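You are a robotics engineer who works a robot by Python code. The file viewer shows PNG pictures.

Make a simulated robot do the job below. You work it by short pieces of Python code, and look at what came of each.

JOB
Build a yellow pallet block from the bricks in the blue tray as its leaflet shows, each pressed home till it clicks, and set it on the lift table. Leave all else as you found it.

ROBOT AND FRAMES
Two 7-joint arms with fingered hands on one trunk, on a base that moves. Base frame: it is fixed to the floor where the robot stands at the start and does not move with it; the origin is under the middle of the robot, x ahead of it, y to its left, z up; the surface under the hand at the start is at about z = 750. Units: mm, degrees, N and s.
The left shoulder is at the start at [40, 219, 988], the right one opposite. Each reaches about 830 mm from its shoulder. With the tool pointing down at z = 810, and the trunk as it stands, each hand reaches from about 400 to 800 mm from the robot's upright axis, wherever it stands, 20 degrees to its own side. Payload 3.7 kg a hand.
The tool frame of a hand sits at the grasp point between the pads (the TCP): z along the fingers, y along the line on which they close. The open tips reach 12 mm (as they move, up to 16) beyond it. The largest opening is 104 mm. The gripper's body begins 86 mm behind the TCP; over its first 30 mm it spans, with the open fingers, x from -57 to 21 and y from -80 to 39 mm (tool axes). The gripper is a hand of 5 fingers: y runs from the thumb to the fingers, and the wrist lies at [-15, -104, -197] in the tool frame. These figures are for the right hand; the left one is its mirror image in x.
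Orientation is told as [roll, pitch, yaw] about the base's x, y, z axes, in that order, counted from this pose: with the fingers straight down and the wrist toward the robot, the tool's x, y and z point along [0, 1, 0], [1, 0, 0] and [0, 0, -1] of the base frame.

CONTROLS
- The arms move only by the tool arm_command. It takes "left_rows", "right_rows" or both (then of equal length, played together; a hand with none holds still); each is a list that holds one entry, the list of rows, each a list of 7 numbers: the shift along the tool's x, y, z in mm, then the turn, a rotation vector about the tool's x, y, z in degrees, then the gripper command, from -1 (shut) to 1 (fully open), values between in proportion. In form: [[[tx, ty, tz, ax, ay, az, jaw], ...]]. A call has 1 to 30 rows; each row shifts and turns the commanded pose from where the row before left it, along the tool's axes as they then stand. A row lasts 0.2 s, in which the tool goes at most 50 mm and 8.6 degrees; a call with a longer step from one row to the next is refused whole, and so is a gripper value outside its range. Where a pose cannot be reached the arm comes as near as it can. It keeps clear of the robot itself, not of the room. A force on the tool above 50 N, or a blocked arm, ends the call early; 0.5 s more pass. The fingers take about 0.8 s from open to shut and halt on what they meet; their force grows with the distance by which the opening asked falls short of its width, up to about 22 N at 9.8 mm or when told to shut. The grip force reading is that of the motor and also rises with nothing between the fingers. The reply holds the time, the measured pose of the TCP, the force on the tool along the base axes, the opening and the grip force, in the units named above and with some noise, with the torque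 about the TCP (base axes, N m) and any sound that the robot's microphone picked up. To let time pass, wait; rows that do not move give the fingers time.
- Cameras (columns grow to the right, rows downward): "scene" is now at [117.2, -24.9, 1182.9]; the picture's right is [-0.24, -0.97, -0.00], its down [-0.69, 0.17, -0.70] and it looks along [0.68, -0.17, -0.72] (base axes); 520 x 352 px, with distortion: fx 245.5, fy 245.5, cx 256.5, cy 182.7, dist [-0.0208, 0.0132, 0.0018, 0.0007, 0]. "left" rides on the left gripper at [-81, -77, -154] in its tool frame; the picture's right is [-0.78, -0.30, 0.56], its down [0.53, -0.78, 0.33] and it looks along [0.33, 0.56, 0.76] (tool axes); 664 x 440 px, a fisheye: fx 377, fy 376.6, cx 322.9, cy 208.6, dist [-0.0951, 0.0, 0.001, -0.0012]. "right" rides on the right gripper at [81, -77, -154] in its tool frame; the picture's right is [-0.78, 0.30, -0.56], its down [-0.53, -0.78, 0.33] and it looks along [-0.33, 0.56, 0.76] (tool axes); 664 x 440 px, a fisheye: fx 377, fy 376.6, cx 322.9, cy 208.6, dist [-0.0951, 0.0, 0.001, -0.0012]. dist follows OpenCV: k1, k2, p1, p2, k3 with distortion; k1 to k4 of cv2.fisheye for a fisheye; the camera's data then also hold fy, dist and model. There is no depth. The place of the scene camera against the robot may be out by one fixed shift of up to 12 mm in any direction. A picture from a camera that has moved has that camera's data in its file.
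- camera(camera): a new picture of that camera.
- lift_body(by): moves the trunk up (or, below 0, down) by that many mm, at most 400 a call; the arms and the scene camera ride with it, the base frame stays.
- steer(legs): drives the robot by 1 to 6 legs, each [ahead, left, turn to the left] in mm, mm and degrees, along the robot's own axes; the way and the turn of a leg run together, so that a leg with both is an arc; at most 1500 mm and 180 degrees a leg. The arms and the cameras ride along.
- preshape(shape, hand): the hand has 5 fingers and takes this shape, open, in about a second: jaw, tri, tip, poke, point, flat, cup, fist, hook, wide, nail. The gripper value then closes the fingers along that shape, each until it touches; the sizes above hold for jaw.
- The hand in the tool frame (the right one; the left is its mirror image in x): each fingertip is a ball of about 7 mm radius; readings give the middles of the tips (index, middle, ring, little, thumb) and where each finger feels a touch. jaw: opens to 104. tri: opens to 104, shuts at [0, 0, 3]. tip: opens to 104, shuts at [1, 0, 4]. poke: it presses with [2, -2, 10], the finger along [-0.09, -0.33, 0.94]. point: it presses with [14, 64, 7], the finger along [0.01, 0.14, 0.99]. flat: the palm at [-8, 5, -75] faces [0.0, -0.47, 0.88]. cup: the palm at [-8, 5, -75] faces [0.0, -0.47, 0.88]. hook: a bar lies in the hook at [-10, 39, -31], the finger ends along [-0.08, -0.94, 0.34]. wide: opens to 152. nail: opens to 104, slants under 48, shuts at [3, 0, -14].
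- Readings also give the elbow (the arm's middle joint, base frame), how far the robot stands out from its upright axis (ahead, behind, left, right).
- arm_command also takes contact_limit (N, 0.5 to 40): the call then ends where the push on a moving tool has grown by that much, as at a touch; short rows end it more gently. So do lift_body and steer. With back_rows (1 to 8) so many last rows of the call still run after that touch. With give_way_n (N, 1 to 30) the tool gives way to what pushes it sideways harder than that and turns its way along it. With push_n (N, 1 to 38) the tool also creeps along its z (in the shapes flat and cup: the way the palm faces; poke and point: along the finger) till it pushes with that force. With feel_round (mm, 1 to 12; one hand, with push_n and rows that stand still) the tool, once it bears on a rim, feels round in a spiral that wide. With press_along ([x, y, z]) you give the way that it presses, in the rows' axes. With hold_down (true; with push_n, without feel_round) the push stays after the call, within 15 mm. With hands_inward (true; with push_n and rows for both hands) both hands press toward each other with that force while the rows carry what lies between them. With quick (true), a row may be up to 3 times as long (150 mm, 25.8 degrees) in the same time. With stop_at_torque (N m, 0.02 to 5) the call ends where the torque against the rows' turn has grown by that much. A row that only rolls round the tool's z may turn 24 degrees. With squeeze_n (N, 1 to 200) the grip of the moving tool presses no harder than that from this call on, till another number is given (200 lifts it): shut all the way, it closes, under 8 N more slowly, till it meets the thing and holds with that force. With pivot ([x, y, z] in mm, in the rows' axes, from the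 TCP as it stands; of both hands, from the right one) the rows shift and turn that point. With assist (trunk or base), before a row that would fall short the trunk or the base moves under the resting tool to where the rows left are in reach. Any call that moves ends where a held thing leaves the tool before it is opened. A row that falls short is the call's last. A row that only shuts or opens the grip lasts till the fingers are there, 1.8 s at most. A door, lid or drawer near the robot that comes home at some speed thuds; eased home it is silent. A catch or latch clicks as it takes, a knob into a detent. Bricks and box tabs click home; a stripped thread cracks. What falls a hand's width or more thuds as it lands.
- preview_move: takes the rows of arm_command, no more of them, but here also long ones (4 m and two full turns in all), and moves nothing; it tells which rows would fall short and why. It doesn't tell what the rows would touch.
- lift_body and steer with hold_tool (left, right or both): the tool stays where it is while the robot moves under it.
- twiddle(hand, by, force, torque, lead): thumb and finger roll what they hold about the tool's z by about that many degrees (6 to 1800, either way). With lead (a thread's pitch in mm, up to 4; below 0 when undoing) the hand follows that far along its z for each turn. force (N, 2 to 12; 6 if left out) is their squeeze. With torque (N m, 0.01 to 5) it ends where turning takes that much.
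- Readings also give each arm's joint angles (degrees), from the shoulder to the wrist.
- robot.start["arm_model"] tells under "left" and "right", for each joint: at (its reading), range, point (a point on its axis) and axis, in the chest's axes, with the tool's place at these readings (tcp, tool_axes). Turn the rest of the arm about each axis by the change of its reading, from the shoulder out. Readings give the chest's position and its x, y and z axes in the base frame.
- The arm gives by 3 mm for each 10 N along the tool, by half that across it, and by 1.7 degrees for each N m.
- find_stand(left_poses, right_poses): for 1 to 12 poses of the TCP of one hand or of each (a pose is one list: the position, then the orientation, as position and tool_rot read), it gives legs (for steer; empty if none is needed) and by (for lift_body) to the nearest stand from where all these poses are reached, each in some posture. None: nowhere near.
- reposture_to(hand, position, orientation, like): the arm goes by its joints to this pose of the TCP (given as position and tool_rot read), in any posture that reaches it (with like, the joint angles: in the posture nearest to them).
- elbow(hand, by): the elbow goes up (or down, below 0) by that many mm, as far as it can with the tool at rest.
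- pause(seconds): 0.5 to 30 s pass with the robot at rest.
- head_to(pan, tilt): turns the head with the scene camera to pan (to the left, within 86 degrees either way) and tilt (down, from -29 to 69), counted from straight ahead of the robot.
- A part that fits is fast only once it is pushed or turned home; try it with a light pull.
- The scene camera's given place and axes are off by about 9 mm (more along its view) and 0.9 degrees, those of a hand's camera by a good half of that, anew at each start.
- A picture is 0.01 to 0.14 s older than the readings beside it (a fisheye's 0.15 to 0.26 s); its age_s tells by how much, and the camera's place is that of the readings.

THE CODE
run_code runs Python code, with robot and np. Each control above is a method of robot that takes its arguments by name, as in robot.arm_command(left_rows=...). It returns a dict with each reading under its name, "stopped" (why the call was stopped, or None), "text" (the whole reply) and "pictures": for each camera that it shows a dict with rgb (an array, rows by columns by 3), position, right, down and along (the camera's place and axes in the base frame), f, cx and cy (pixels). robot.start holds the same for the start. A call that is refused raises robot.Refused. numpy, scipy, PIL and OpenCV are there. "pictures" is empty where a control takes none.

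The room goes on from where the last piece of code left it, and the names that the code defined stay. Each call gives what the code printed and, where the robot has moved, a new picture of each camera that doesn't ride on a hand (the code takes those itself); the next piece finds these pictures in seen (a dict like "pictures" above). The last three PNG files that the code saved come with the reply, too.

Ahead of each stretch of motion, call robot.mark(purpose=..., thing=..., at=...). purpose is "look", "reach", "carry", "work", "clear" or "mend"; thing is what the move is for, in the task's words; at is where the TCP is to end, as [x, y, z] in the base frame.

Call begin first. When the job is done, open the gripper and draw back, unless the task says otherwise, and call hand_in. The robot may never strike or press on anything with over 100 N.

Request:
begin()

```text
The code runs in /workdir/runs/start0.
time_s: 0.0
left_position: [494.3, 77.5, 882.6]
left_tool_rot: [0.1, 0.2, 0.0]
left_contact_force: [0.4, -0.2, 0.4]
left_ft_torque: [-0.03, 0.01, 0.02]
left_gripper_width: 103.6
left_gripper_force: 0.0
left_shape: jaw
left_fingertips: [[-6.3, 58.4, 2.7], [11.0, 58.3, 3.4], [28.0, 59.5, 0.6], [43.1, 56.8, -19.5], [-0.2, -59.4, 1.5]]
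left_joint angles: [70.1, 20.2, -46.7, 110.3, 41.1, -115.2, 57.2]
left_elbow: [328.6, 316.2, 898.4]
right_position: [466.2, -355.3, 952.1]
right_tool_rot: [0.1, 0.1, 0.0]
right_contact_force: [1.1, -0.4, -0.7]
right_ft_torque: [-0.01, 0.03, 0.03]
right_gripper_width: 103.5
right_gripper_force: 0.0
right_shape: jaw
right_fingertips: [[6.5, 57.5, 3.2], [-10.0, 58.7, 3.9], [-27.8, 58.9, -0.2], [-43.0, 56.9, -18.8], [0.3, -59.4, 2.6]]
right_joint angles: [61.7, 53.2, -14.0, 108.7, 61.3, -113.1, 25.4]
right_elbow: [222.5, -468.7, 914.1]
trunk travel left (down, up): [-225.0, 246.0]
robot x, y, heading: [-2.1, -0.0, 0.3]
stands out: [571.0, 428.0, 386.0, 549.0]
chest position: [2.6, -1.2, 988.1]
chest axes: [[1.0, 0.0, -0.0015], [0.0, 1.0, 0.0012], [0.0015, -0.0012, 1.0]]
head pan, tilt: [-13.8, 45.6]
at 0 s; pictures: scene
```

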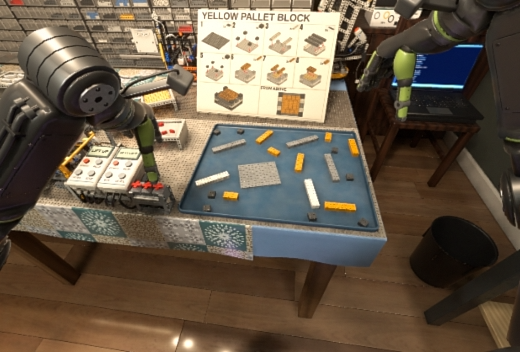

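```python
import numpy as np, cv2
from PIL import Image
print(robot.start.keys())
print(robot.start['text'] if 'text' in robot.start else '')
def save(p,name,scale=1,box=None):
    a=p['rgb'] if isinstance(p,dict) else p
    im=Image.fromarray(a.astype(np.uint8))
    if box: im=im.crop(box)
    if scale!=1: im=im.resize((int(im.width*scale),int(im.height*scale)),Image.LANCZOS)
    im.save(name)
P={}
for c in ['scene','left','right']:
    r=robot.camera(camera=c)
    P[c]=r['pictures'][c]
    print({k:v for k,v in P[c].items() if k!='rgb'})
save(P['scene'],'s.png',3)
save(P['left'],'l.png',2)
save(P['right'],'r.png',2)
print(robot.start['arm_model'])
```

```text
dict_keys(['stopped', 'text', 'time_s', 'left_position', 'left_tool_rot', 'left_contact_force', 'left_ft_torque', 'left_gripper_width', 'left_gripper_force', 'left_shape', 'left_fingertips', 'left_joint angles', 'left_elbow', 'right_position', 'right_tool_rot', 'right_contact_force', 'right_ft_torque', 'right_gripper_width', 'right_gripper_force', 'right_shape', 'right_fingertips', 'right_joint angles', 'right_elbow', 'trunk travel left (down, up)', 'robot x, y, heading', 'stands out', 'chest position', 'chest axes', 'head pan, tilt', 'pictures', 'arm_model'])
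time_s: 0.0
left_position: [494.3, 77.5, 882.6]
left_tool_rot: [0.1, 0.2, 0.0]
left_contact_force: [0.4, -0.2, 0.4]
left_ft_torque: [-0.03, 0.01, 0.02]
left_gripper_width: 103.6
left_gripper_force: 0.0
left_shape: jaw
left_fingertips: [[-6.3, 58.4, 2.7], [11.0, 58.3, 3.4], [28.0, 59.5, 0.6], [43.1, 56.8, -19.5], [-0.2, -59.4, 1.5]]
left_joint angles: [70.1, 20.2, -46.7, 110.3, 41.1, -115.2, 57.2]
left_elbow: [328.6, 316.2, 898.4]
right_position: [466.2, -355.3, 952.1]
right_tool_rot: [0.1, 0.1, 0.0]
right_contact_force: [1.1, -0.4, -0.7]
right_ft_torque: [-0.01, 0.03, 0.03]
right_gripper_width: 103.5
right_gripper_force: 0.0
right_shape: jaw
right_fingertips: [[6.5, 57.5, 3.2], [-10.0, 58.7, 3.9], [-27.8, 58.9, -0.2], [-43.0, 56.9, -18.8], [0.3, -59.4, 2.6]]
right_joint angles: [61.7, 53.2, -14.0, 108.7, 61.3, -113.1, 25.4]
right_elbow: [222.5, -468.7, 914.1]
trunk travel left (down, up): [-225.0, 246.0]
robot x, y, heading: [-2.1, -0.0, 0.3]
stands out: [571.0, 428.0, 386.0, 549.0]
chest position: [2.6, -1.2, 988.1]
chest axes: [[1.0, 0.0, -0.0015], [0.0, 1.0, 0.0012], [0.0015, -0.0012, 1.0]]
head pan, tilt: [-13.8, 45.6]
{'position': array([ 117.2,  -24.9, 1182.9]), 'right': array([-2.392e-01, -9.710e-01, -8.000e-04]), 'down': array([-0.6944,  0.1716, -0.6989]), 'along': array([ 0.6787, -0.1666, -0.7153]), 'f': 245.5, 'cx': 256.5, 'cy': 182.7, 'fy': 245.5, 'dist': array([-0.0208,  0.0132,  0.0018,  0.0007,  0.    ]), 'model': 'radial', 'age_s': 0.051}
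{'position': array([ 420. ,   -3.8, 1036. ]), 'right': array([-0.296 , -0.7763, -0.5566]), 'down': array([-0.7778,  0.5341, -0.3313]), 'along': array([ 0.5545,  0.3349, -0.7619]), 'f': 377.0, 'cx': 322.9, 'cy': 208.6, 'fy': 376.6, 'dist': array([-0.0951,  0.    ,  0.001 , -0.0012]), 'model': 'fisheye', 'age_s': 0.188}
{'position': array([ 387.9, -273.6, 1106.9]), 'right': array([ 0.2964, -0.7768,  0.5556]), 'down': array([-0.7781, -0.5338, -0.3311]), 'along': array([ 0.5537, -0.3341, -0.7627]), 'f': 377.0, 'cx': 322.9, 'cy': 208.6, 'fy': 376.6, 'dist': array([-0.0951,  0.    ,  0.001 , -0.0012]), 'model': 'fisheye', 'age_s': 0.2}
{'left': {'at': [70.07, 20.16, -46.73, 110.25, 41.14, -115.23, 57.23], 'range': [[-66.0, 170.0], [-23.0, 147.0], [-147.0, 147.0], [2.0, 144.0], [-164.0, 164.0], [-115.0, 115.0], [-172.0, 172.0]], 'point': [[38.5, 151.8, 0.5], [38.5, 220.4, 0.4], [122.5, 253.1, -30.0], [327.9, 315.9, -89.6], [360.3, 246.4, -32.1], [387.0, 95.2, 94.5], [420.2, 95.1, 50.7]], 'axis': [[0.0, -1.0, 0.0012], [0.3394, 0.0012, 0.9406], [-0.883, -0.3443, 0.319], [-0.0249, -0.6443, -0.7643], [-0.1341, 0.7598, -0.6361], [-0.6706, -0.5422, -0.5063], [-0.6028, 0.0005, 0.7979]], 'slides': [False, False, False, False, False, False, False], 'tcp': [491.7, 80.0, -102.5], 'tool_axes': [[-0.0006, 1.0, -0.0011], [1.0, 0.0006, 0.0013], [0.0013, -0.0011, -1.0]]}, 'right': {'at': [61.68, 53.2, -13.98, 108.71, 61.29, -113.08, 25.39], 'range': [[-66.0, 170.0], [-23.0, 147.0], [-147.0, 147.0], [2.0, 144.0], [-164.0, 164.0], [-115.0, 115.0], [-172.0, 172.0]], 'point': [[38.5, -149.4, 0.8], [38.5, -217.9, 0.9], [88.7, -294.2, -26.0], [218.5, -469.1, -73.4], [272.5, -446.3, 2.4], [357.5, -367.7, 164.3], [390.7, -367.8, 120.5]], 'axis': [[0.0, -1.0, 0.0012], [-0.4731, -0.0011, -0.881], [0.5278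, -0.8011, -0.2824], [-0.5702, -0.5806, 0.5812], [0.4269, 0.395, 0.8135], [0.3416, -0.9034, 0.2593], [0.6028, -0.0011, -0.7979]], 'slides': [False, False, False, False, False, False, False], 'tcp': [462.2, -352.9, -32.8], 'tool_axes': [[0.0005, 1.0, -0.0009], [1.0, -0.0005, 0.0013], [0.0013, -0.0009, -1.0]]}}
at 0 s; pictures: s.png, l.png, r.png
```

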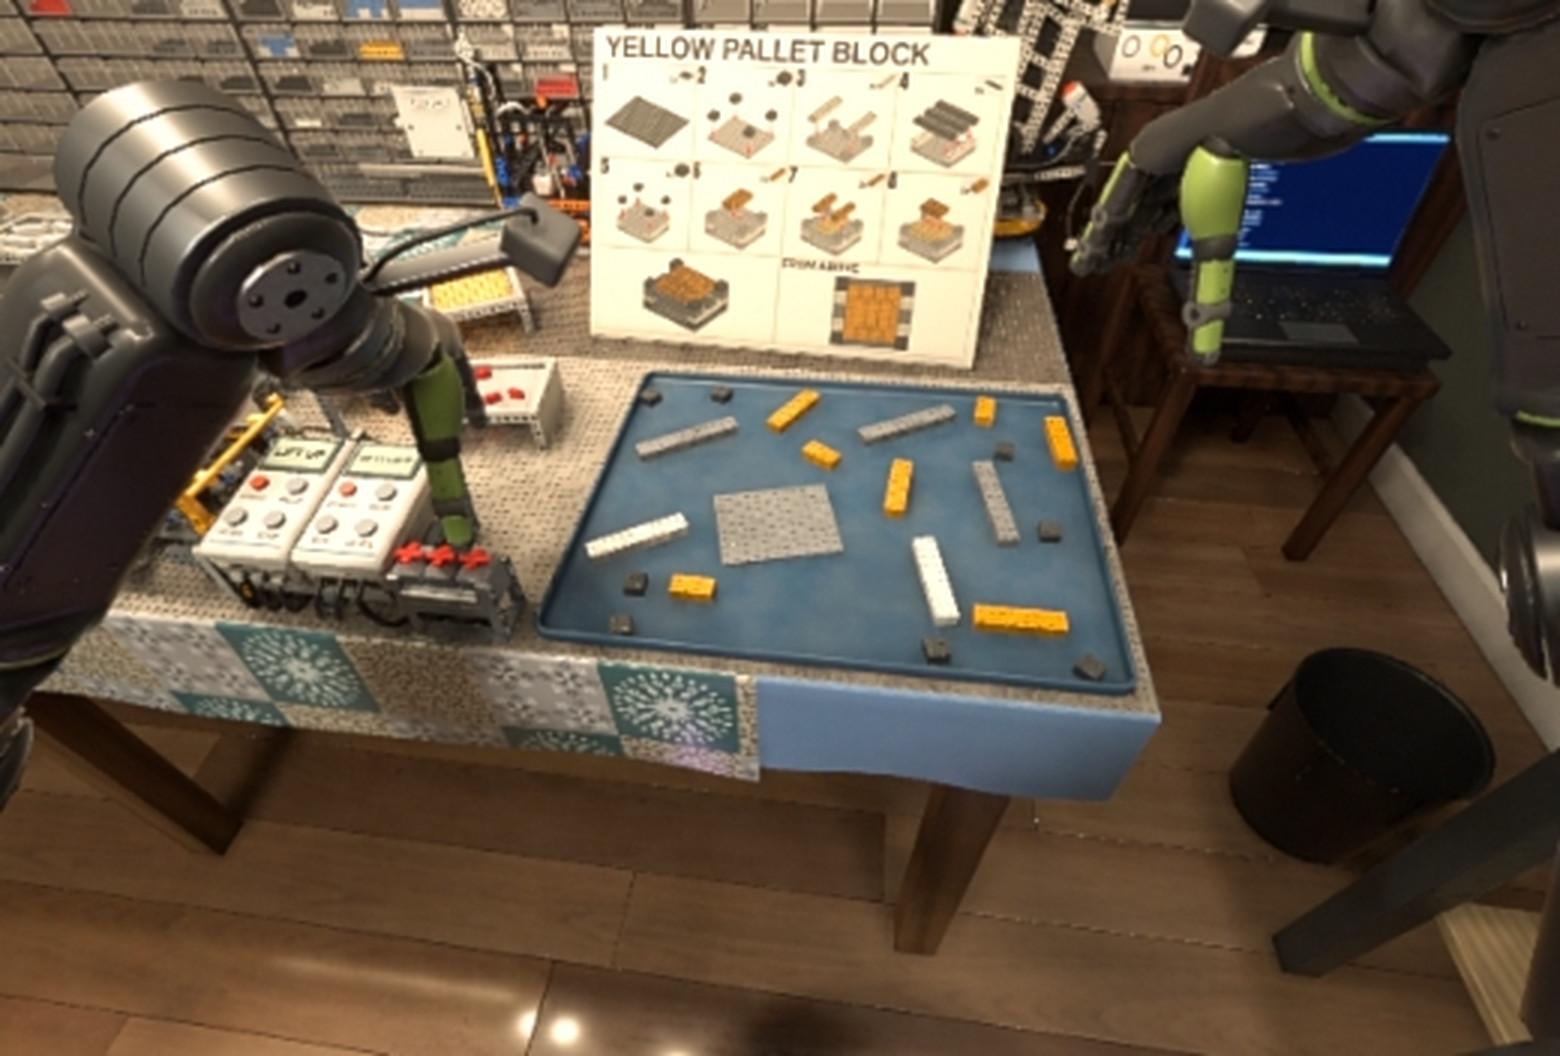

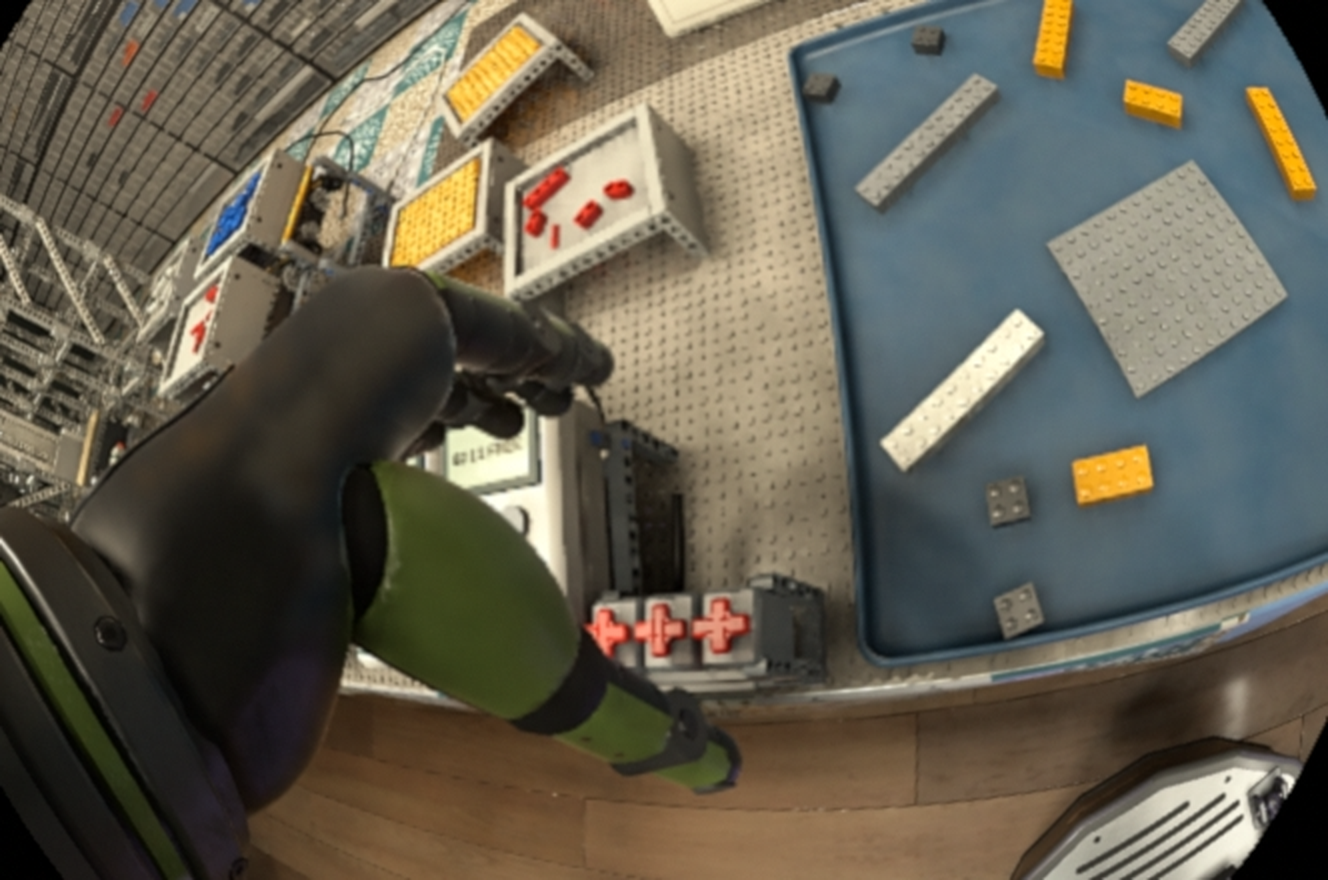

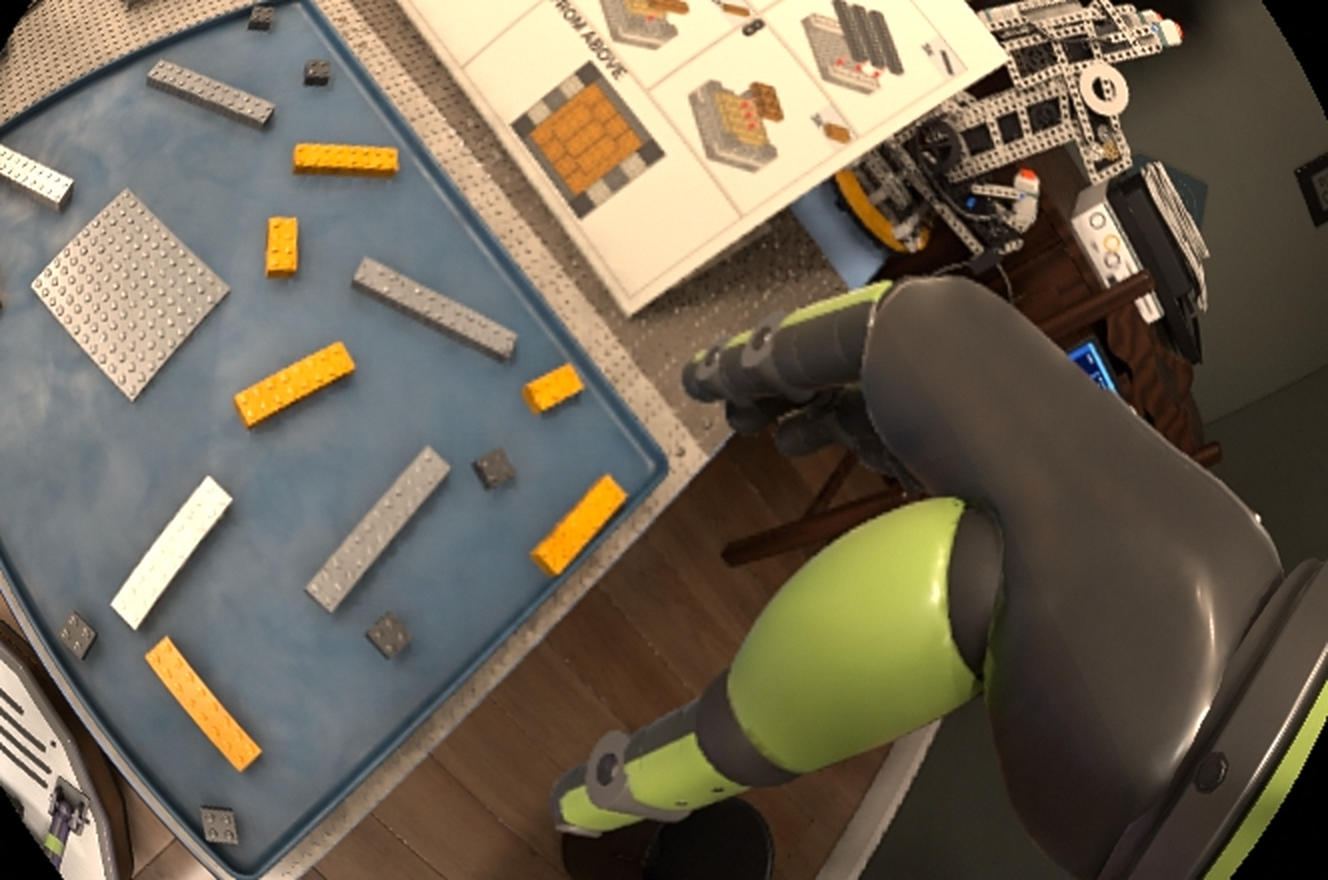

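```python
def avg(c,n=6):
    ps=[robot.camera(camera=c)['pictures'][c] for i in range(n)]
    p=dict(ps[-1]); p['rgb']=np.mean([q['rgb'].astype(float) for q in ps],0)
    return p
S0=avg('scene',8); R0=avg('right',6); L0=avg('left',6)
save(S0,'s.png',9,(190,0,350,130))
save(R0,'r.png',5,(190,0,510,165))
print(S0['rgb'].shape)
```

```text
(352, 520, 3)
at 0 s; pictures: s.png, r.png
```

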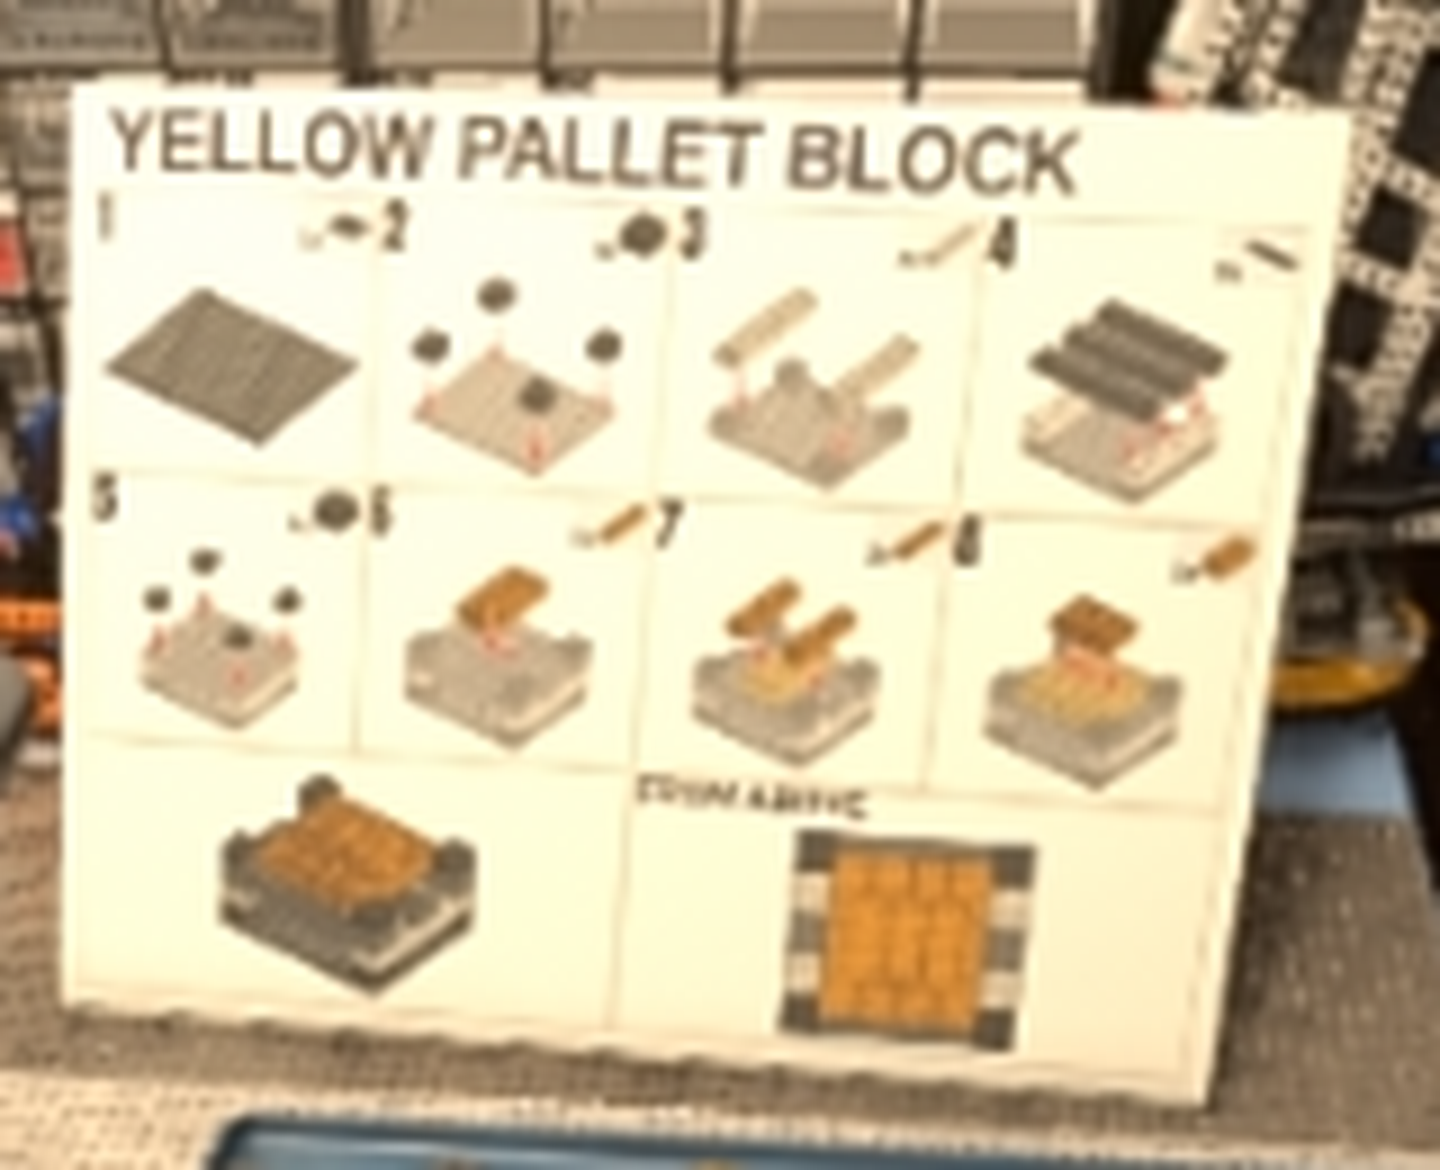

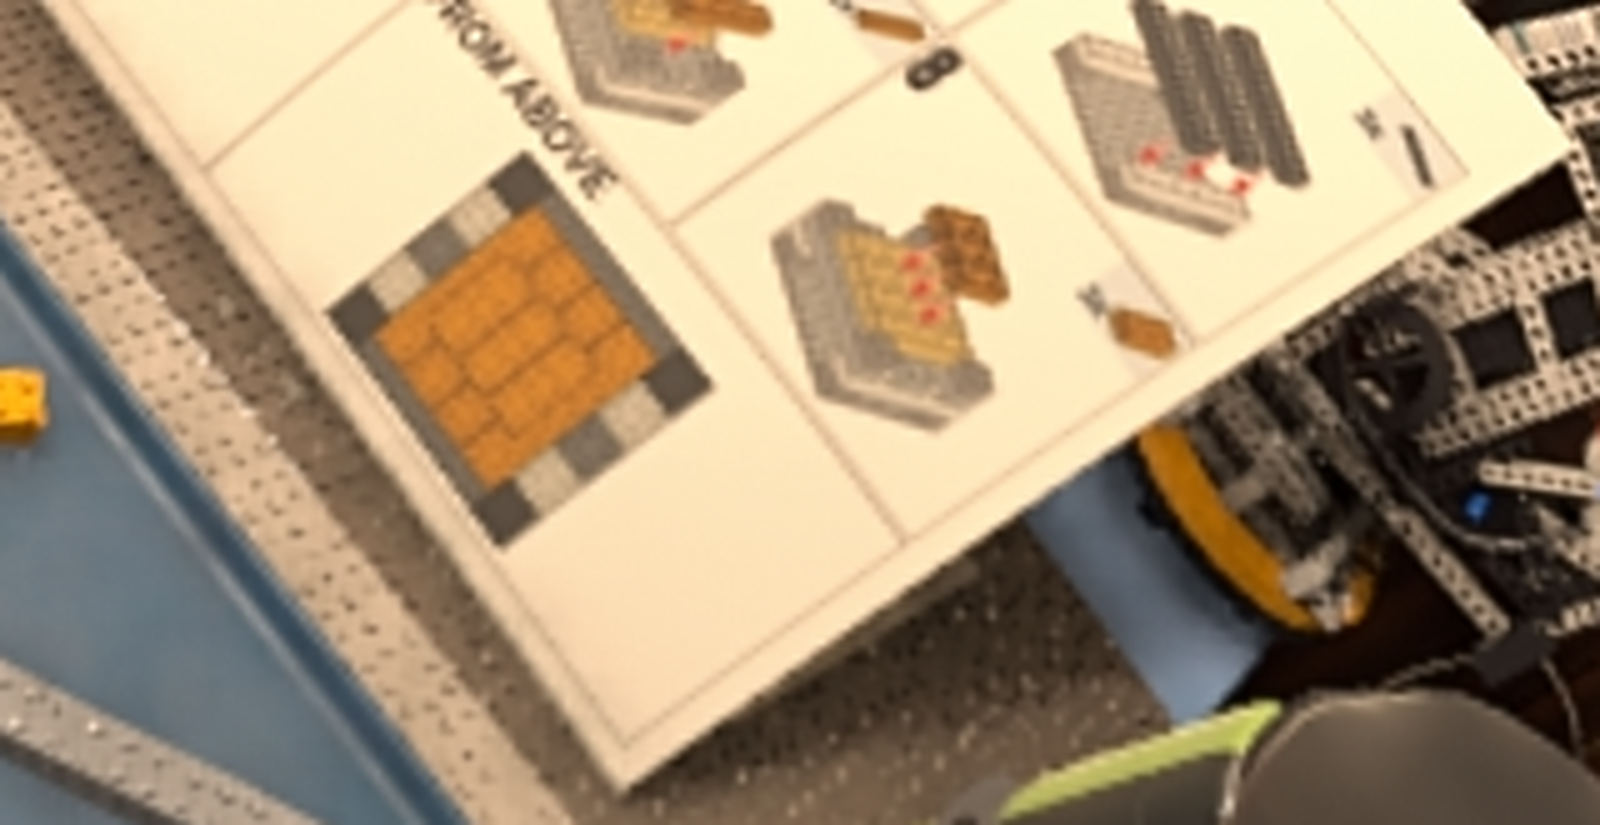

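```python
def proj(p,X):
    X=np.asarray(X,float); d=X-p['position']
    x=d@p['right']; y=d@p['down']; z=d@p['along']
    k=p['dist']
    if p['model']=='fisheye':
        r=np.hypot(x,y)+1e-12; th=np.arctan2(r,z)
        td=th*(1+k[0]*th**2+k[1]*th**4+k[2]*th**6+k[3]*th**8)
        u=td*x/r; v=td*y/r
    else:
        a=x/z;b=y/z;r2=a*a+b*b
        f=1+k[0]*r2+k[1]*r2**2+k[4]*r2**3
        u=a*f+2*k[2]*a*b+k[3]*(r2+2*a*a); v=b*f+k[2]*(r2+2*b*b)+2*k[3]*a*b
    return np.stack([p['f']*u+p['cx'],p['fy']*v+p['cy']],-1)
def ray(p,uv):
    uv=np.asarray(uv,float); sh=uv.shape; uv=uv.reshape(-1,2)
    u=(uv[:,0]-p['cx'])/p['f']; v=(uv[:,1]-p['cy'])/p['fy']; k=p['dist']
    if p['model']=='fisheye':
        td=np.hypot(u,v)+1e-12; th=td.copy()
        for i in range(20):
            f=th*(1+k[0]*th**2+k[1]*th**4+k[2]*th**6+k[3]*th**8)-td
            df=1+3*k[0]*th**2+5*k[1]*th**4+7*k[2]*th**6+9*k[3]*th**8
            th=th-f/df
        d=np.stack([np.sin(th)*u/td,np.sin(th)*v/td,np.cos(th)],-1)
    else:
        K=np.array([[p['f'],0,p['cx']],[0,p['fy'],p['cy']],[0,0,1]])
        n=cv2.undistortPoints(uv.reshape(-1,1,2),K,np.array(k)).reshape(-1,2)
        d=np.c_[n,np.ones(len(n))]; d/=np.linalg.norm(d,axis=1)[:,None]
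    D=d@np.array([p['right'],p['down'],p['along']])
    return D.reshape(sh[:-1]+(3,))
def onz(p,uv,z):
    d=ray(p,uv); t=(z-p['position'][2])/d[...,2]
    return p['position']+d*t[...,None] if d.ndim>1 else p['position']+d*t
def ortho(p,x0,x1,y0,y1,z,s=3,interp=cv2.INTER_CUBIC):
    # up = +x, left = +y
    xs=x1-(np.arange(int((x1-x0)*s))+.5)/s; ys=y1-(np.arange(int((y1-y0)*s))+.5)/s
    X,Y=np.meshgrid(xs,ys,indexing='ij')
    uv=proj(p,np.stack([X,Y,np.full_like(X,z)],-1)).astype(np.float32)
    return np.clip(cv2.remap(p['rgb'].astype(np.float32),uv[...,0],uv[...,1],interp),0,255).astype(np.uint8)
def grid(im,x0,x1,y0,y1,s,step=50):
    im=im.copy()
    for x in np.arange(np.ceil(x0/step)*step,x1,step):
        r=int((x1-x)*s); cv2.line(im,(0,r),(12,r),(255,0,0),1); cv2.putText(im,'%d'%x,(14,r+4),0,.45,(255,0,0),1)
        for y in np.arange(np.ceil(y0/step)*step,y1,step):
            c=int((y1-y)*s); cv2.drawMarker(im,(c,r),(255,0,0),cv2.MARKER_CROSS,7,1)
    for y in np.arange(np.ceil(y0/step)*step,y1,step):
        c=int((y1-y)*s); cv2.putText(im,'%d'%y,(c-14,14),0,.45,(255,0,0),1)
    return im
B=(340,720,-440,60)
for n,p in [('s',S0),('l',L0),('r',R0)]:
    save(grid(ortho(p,*B,758,3),*B,3),n+'.png')
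```

```text
at 0 s; pictures: s.png, l.png, r.png
```

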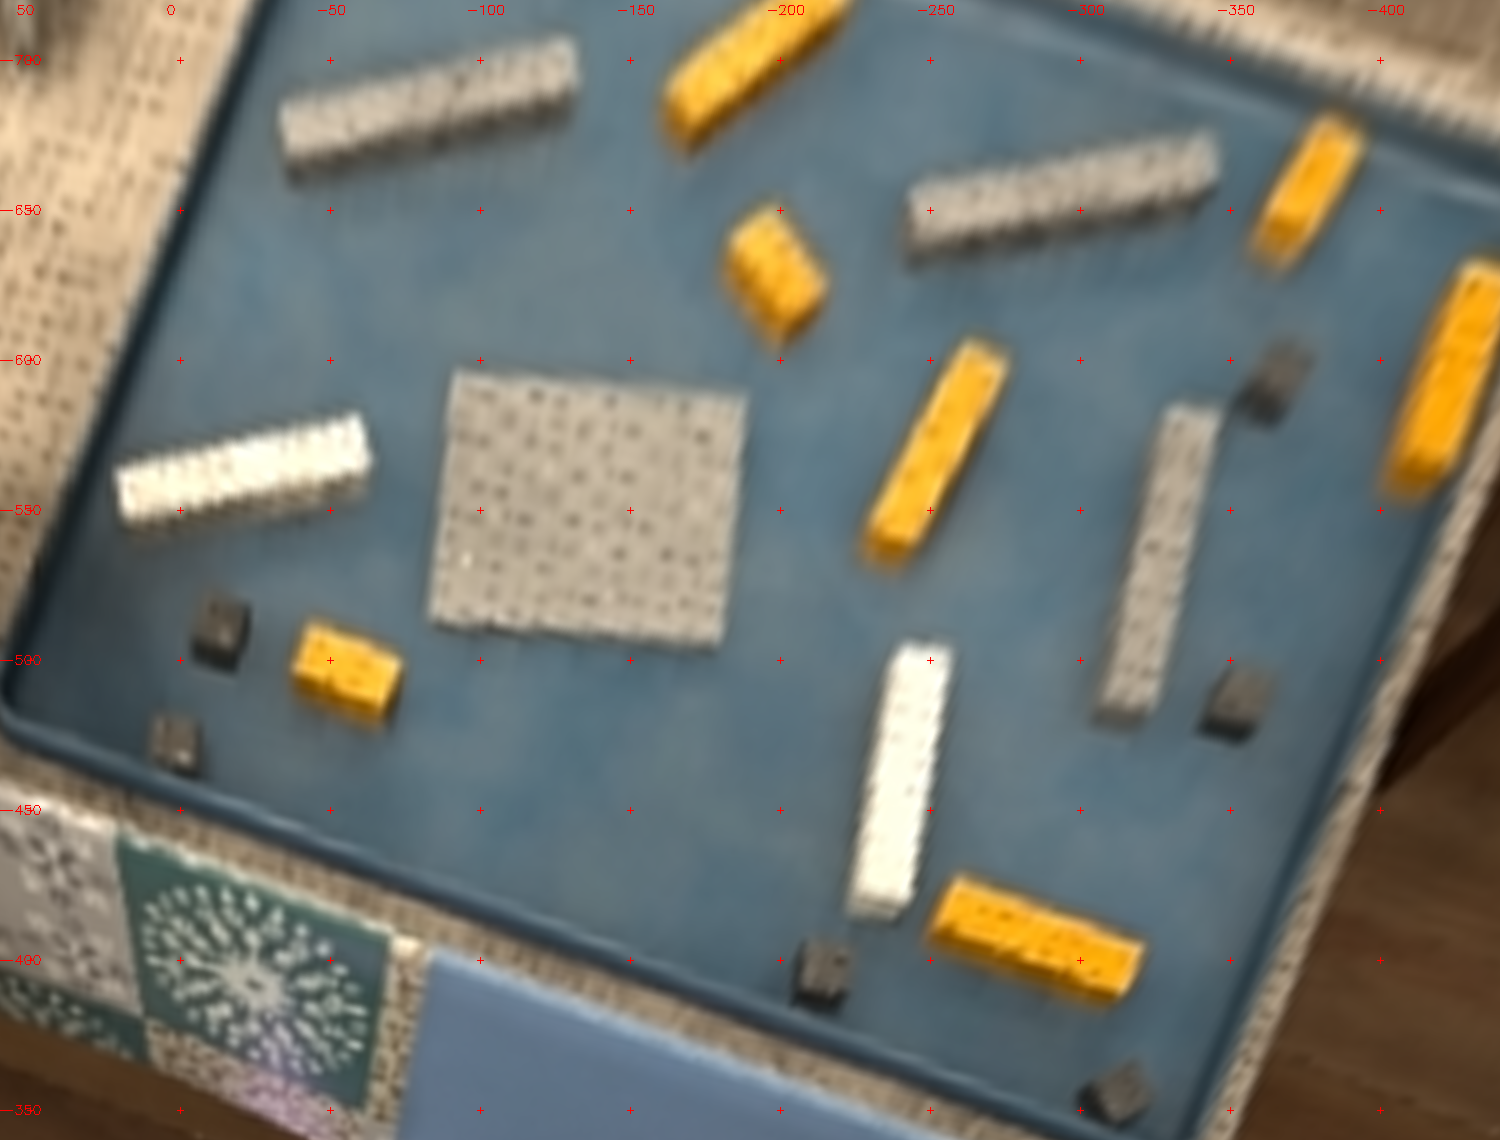

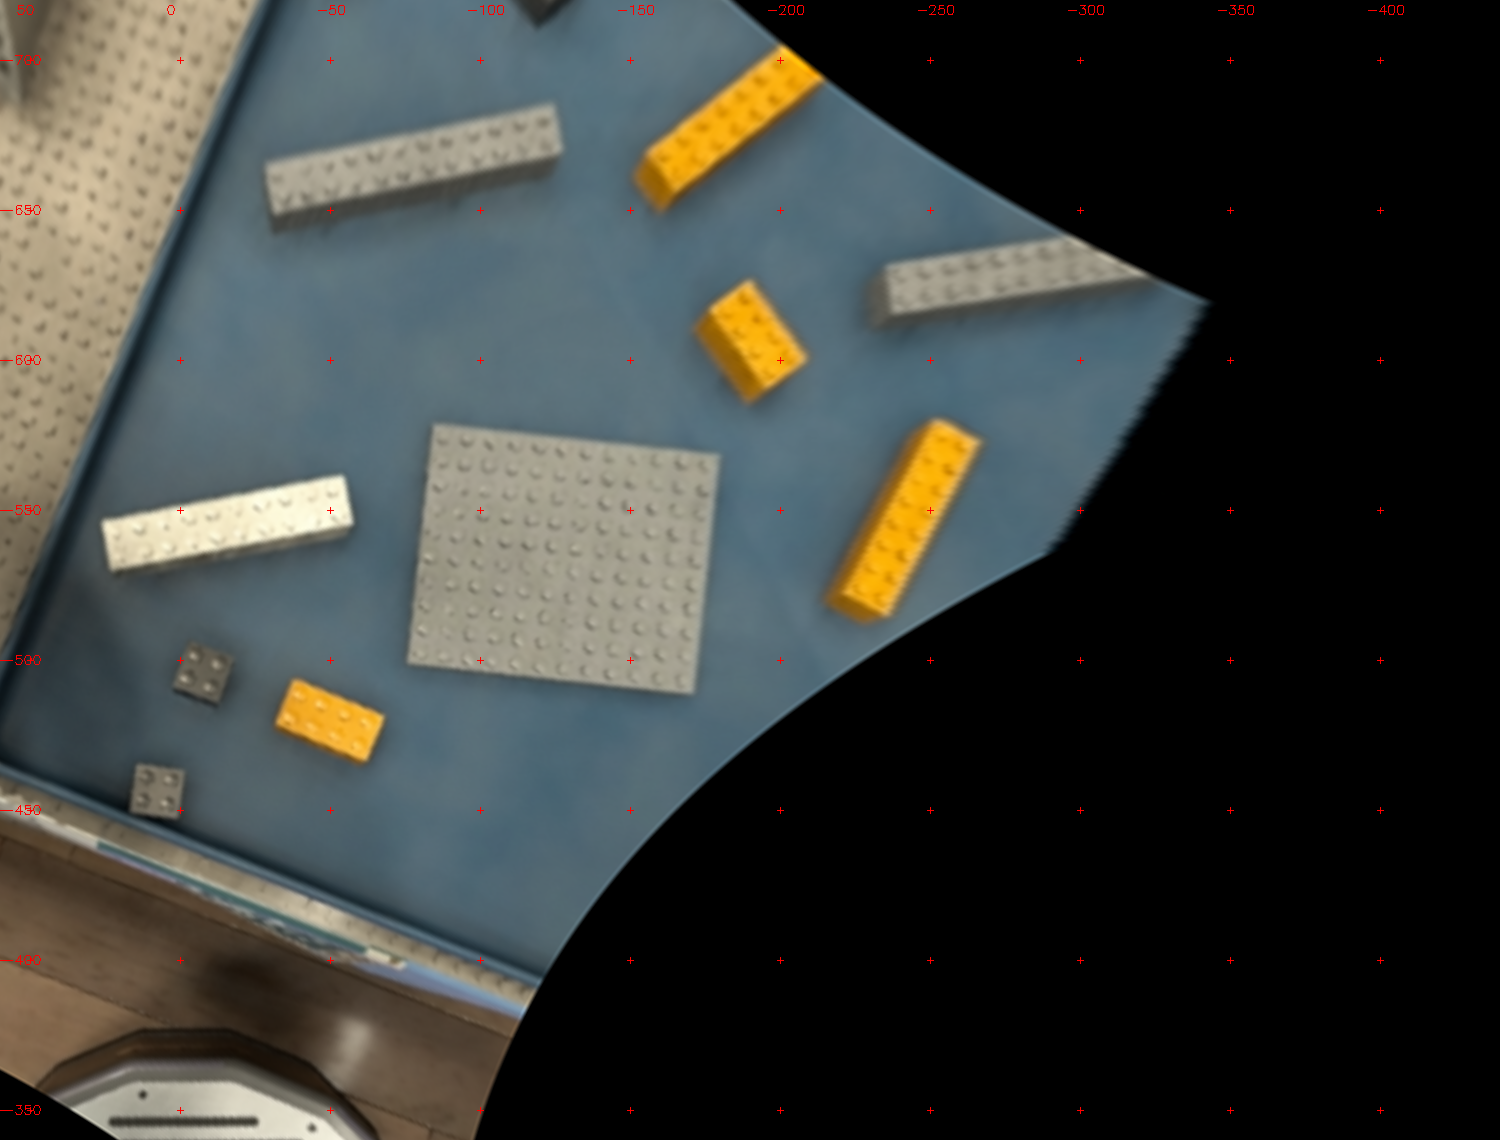

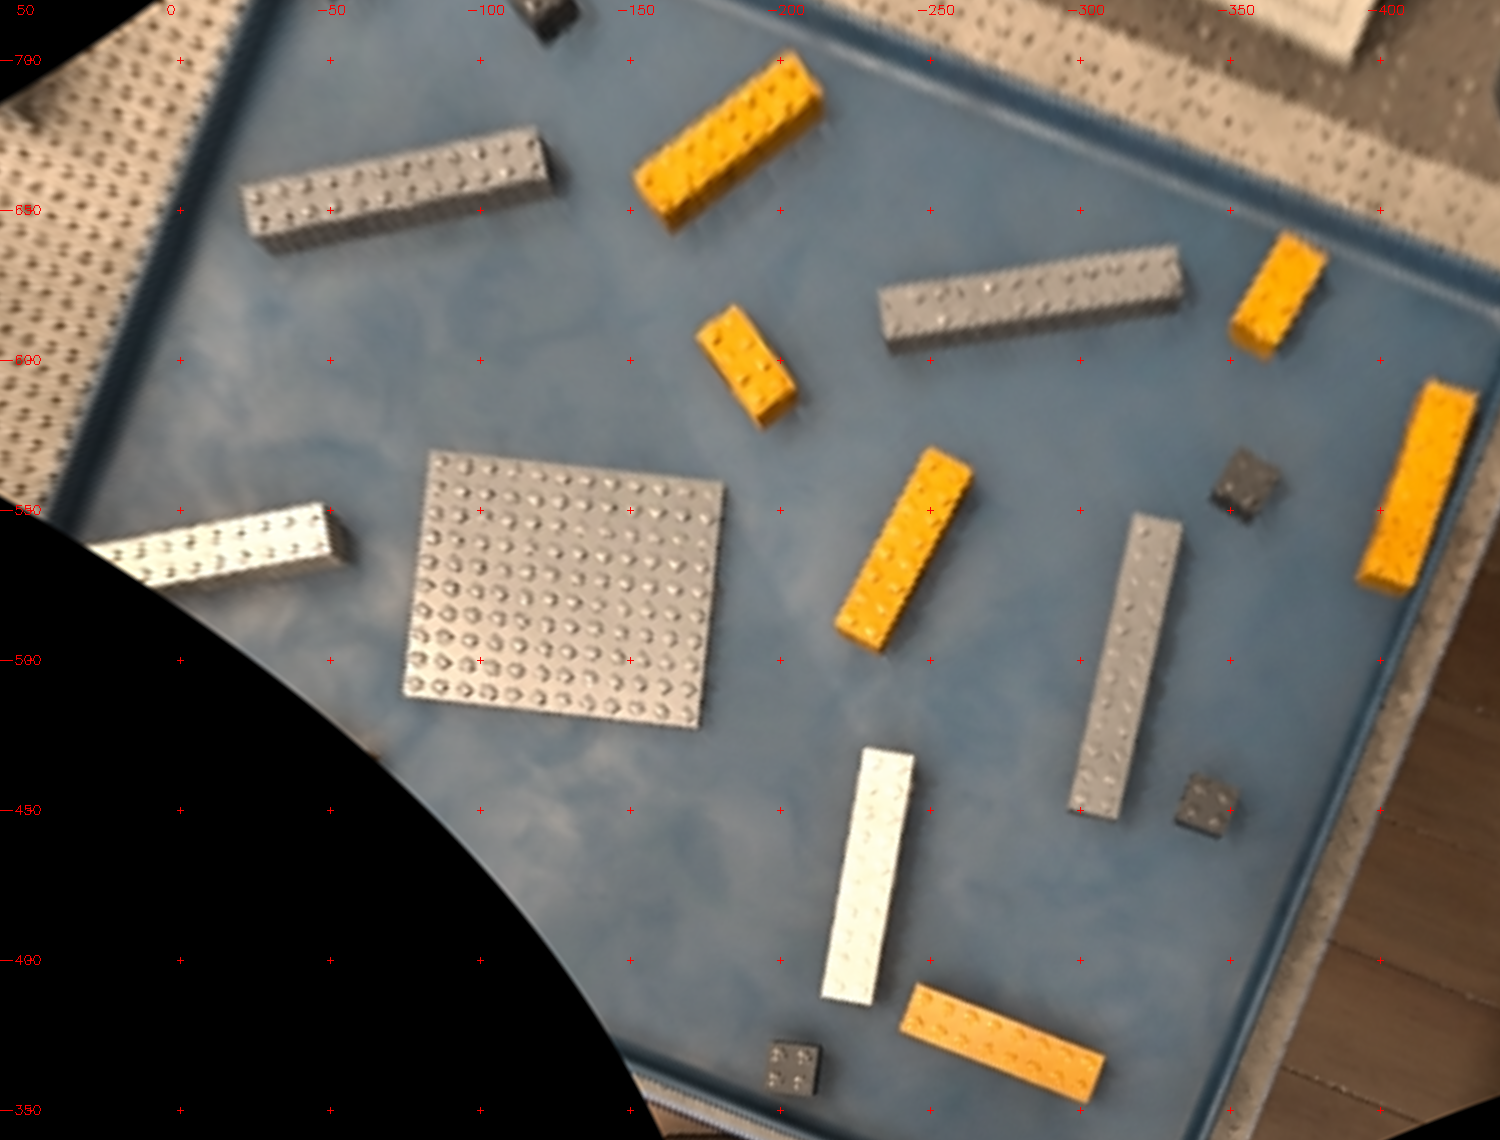

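```python
save(S0,'s.png',7,(0,40,210,230))
save(L0,'l.png',4.5,(0,0,360,260))
```

```text
at 0 s; pictures: s.png, l.png
```

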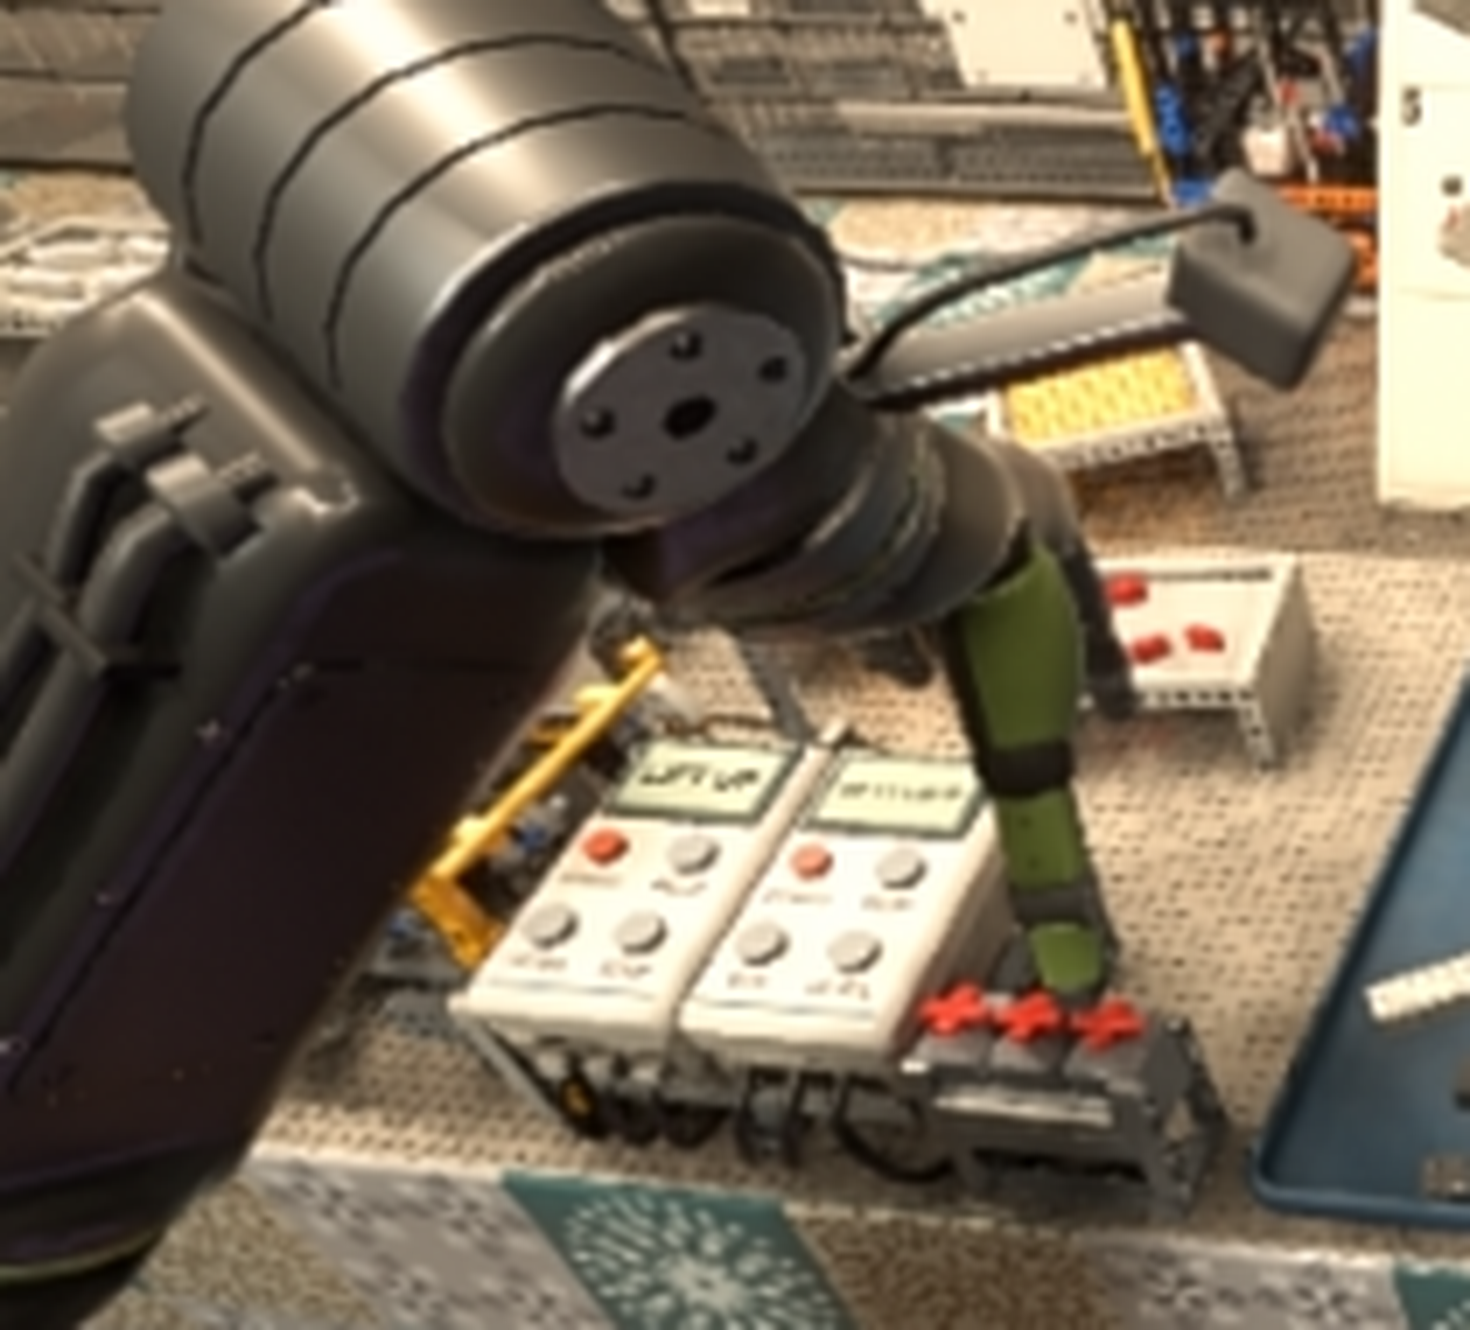

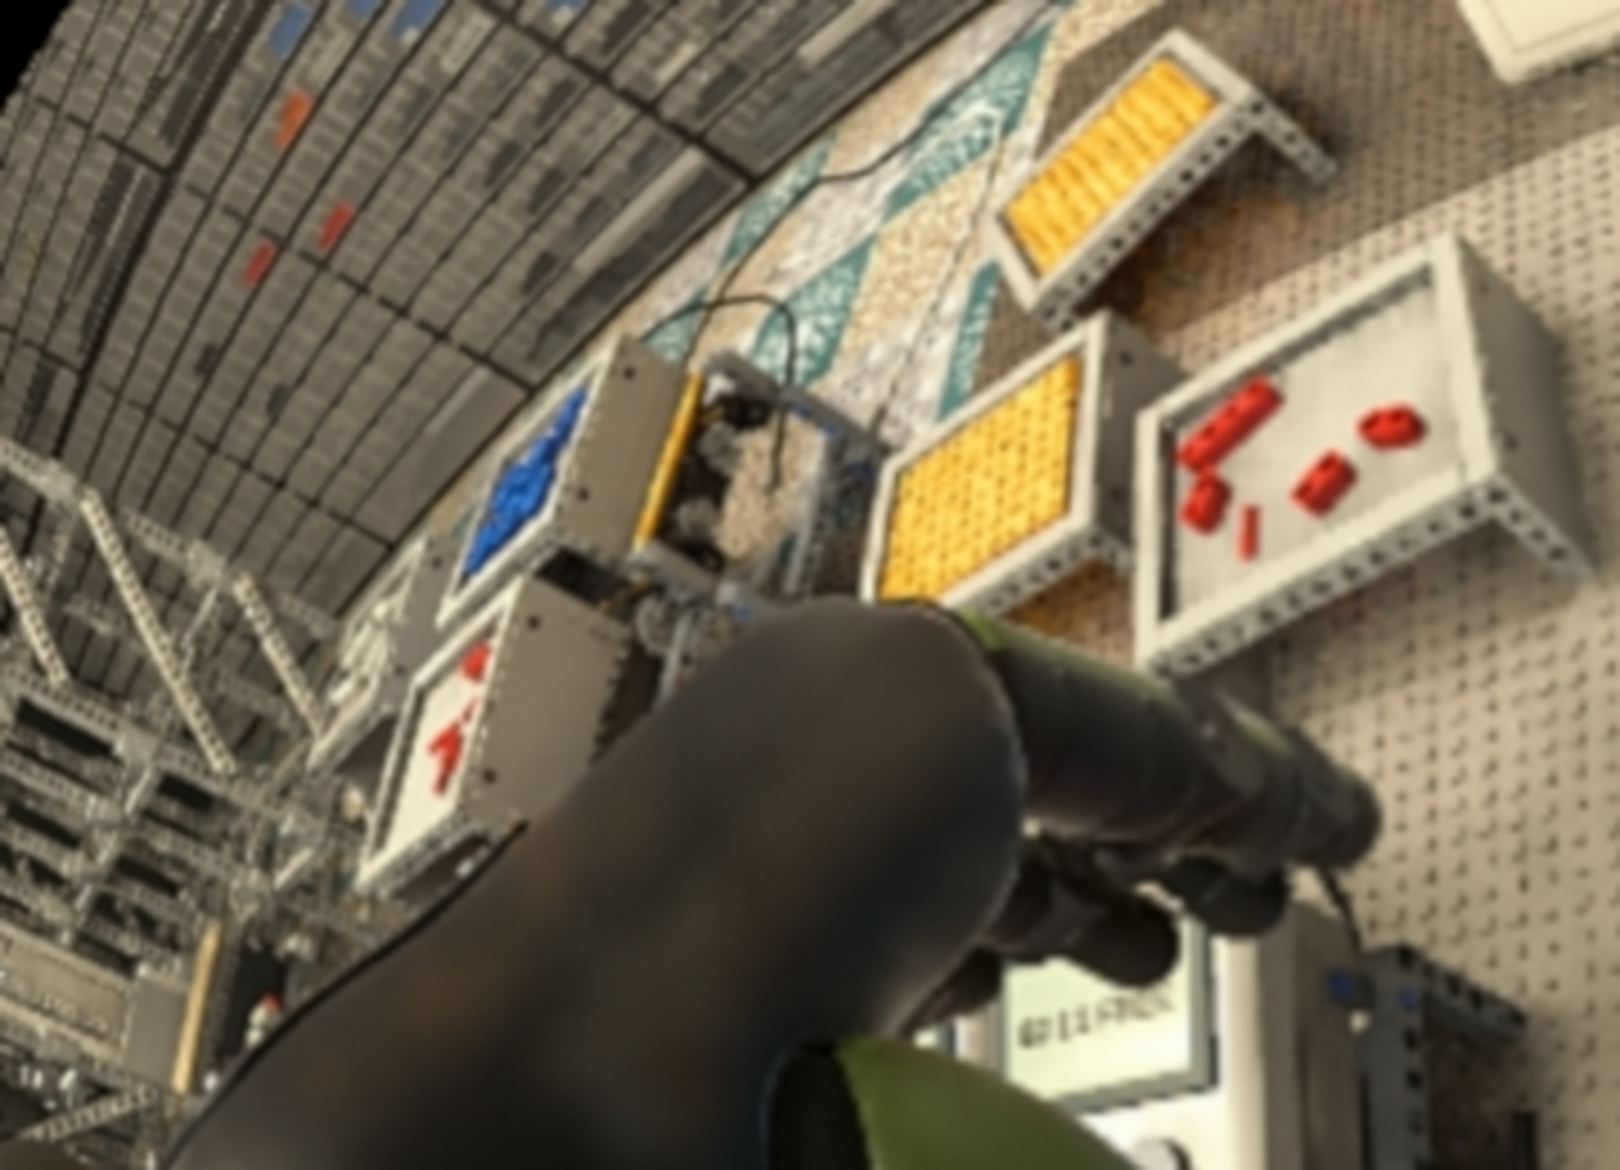

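```python
# leaflet corners in scene px
cs=np.array([[190+75/9,85/9],[190+1352/9,117/9],[190+1212/9,1108/9],[190+62/9,1005/9]])-0.5
# solve rectangle with bottom on z~752
from scipy.optimize import least_squares
bl=onz(S0,cs[3],752.); br=onz(S0,cs[2],752.)
print(bl,br,np.linalg.norm(bl-br))
e=(br-bl)/np.linalg.norm(br-bl); n=np.cross([0,0,1],e)
def f(q):
    up=np.cos(q[0])*np.array([0,0,1])+np.sin(q[0])*n
    return np.r_[proj(S0,bl+up*q[1])-cs[0],proj(S0,br+up*q[1])-cs[1]]
s=least_squares(f,[0.2,200]);print(s.x,np.degrees(s.x[0]),s.fun)
up=np.cos(s.x[0])*np.array([0,0,1])+np.sin(s.x[0])*n
LF=(bl,e,up,np.linalg.norm(bl-br),s.x[1])
def leaf(p,sc=5,m=30):
    bl,e,up,W,H=LF
    a=np.arange(-m*sc,int((W+m)*sc))/sc; b=H-np.arange(-m*sc,int((H+m)*sc))/sc
    A,Bb=np.meshgrid(a,b)
    uv=proj(p,bl+A[...,None]*e+Bb[...,None]*up).astype(np.float32)
    return np.clip(cv2.remap(p['rgb'].astype(np.float32),uv[...,0],uv[...,1],cv2.INTER_CUBIC),0,255).astype(np.uint8)
im=leaf(R0,7); print(im.shape); save(im[:,im.shape[1]//2:],'r.png')
save(leaf(S0,4.5,5),'s.png')
```

```text
[911.5075251   -6.33678485 752.        ] [ 737.88971412 -403.01696352  752.        ] 433.01074864533683
[  0.51849104 310.92243066] 29.707348417195853 [ 0.48007647 -0.71145223  1.32677703  0.88044749]
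(2596, 3451, 3)
at 0 s; pictures: s.png
```

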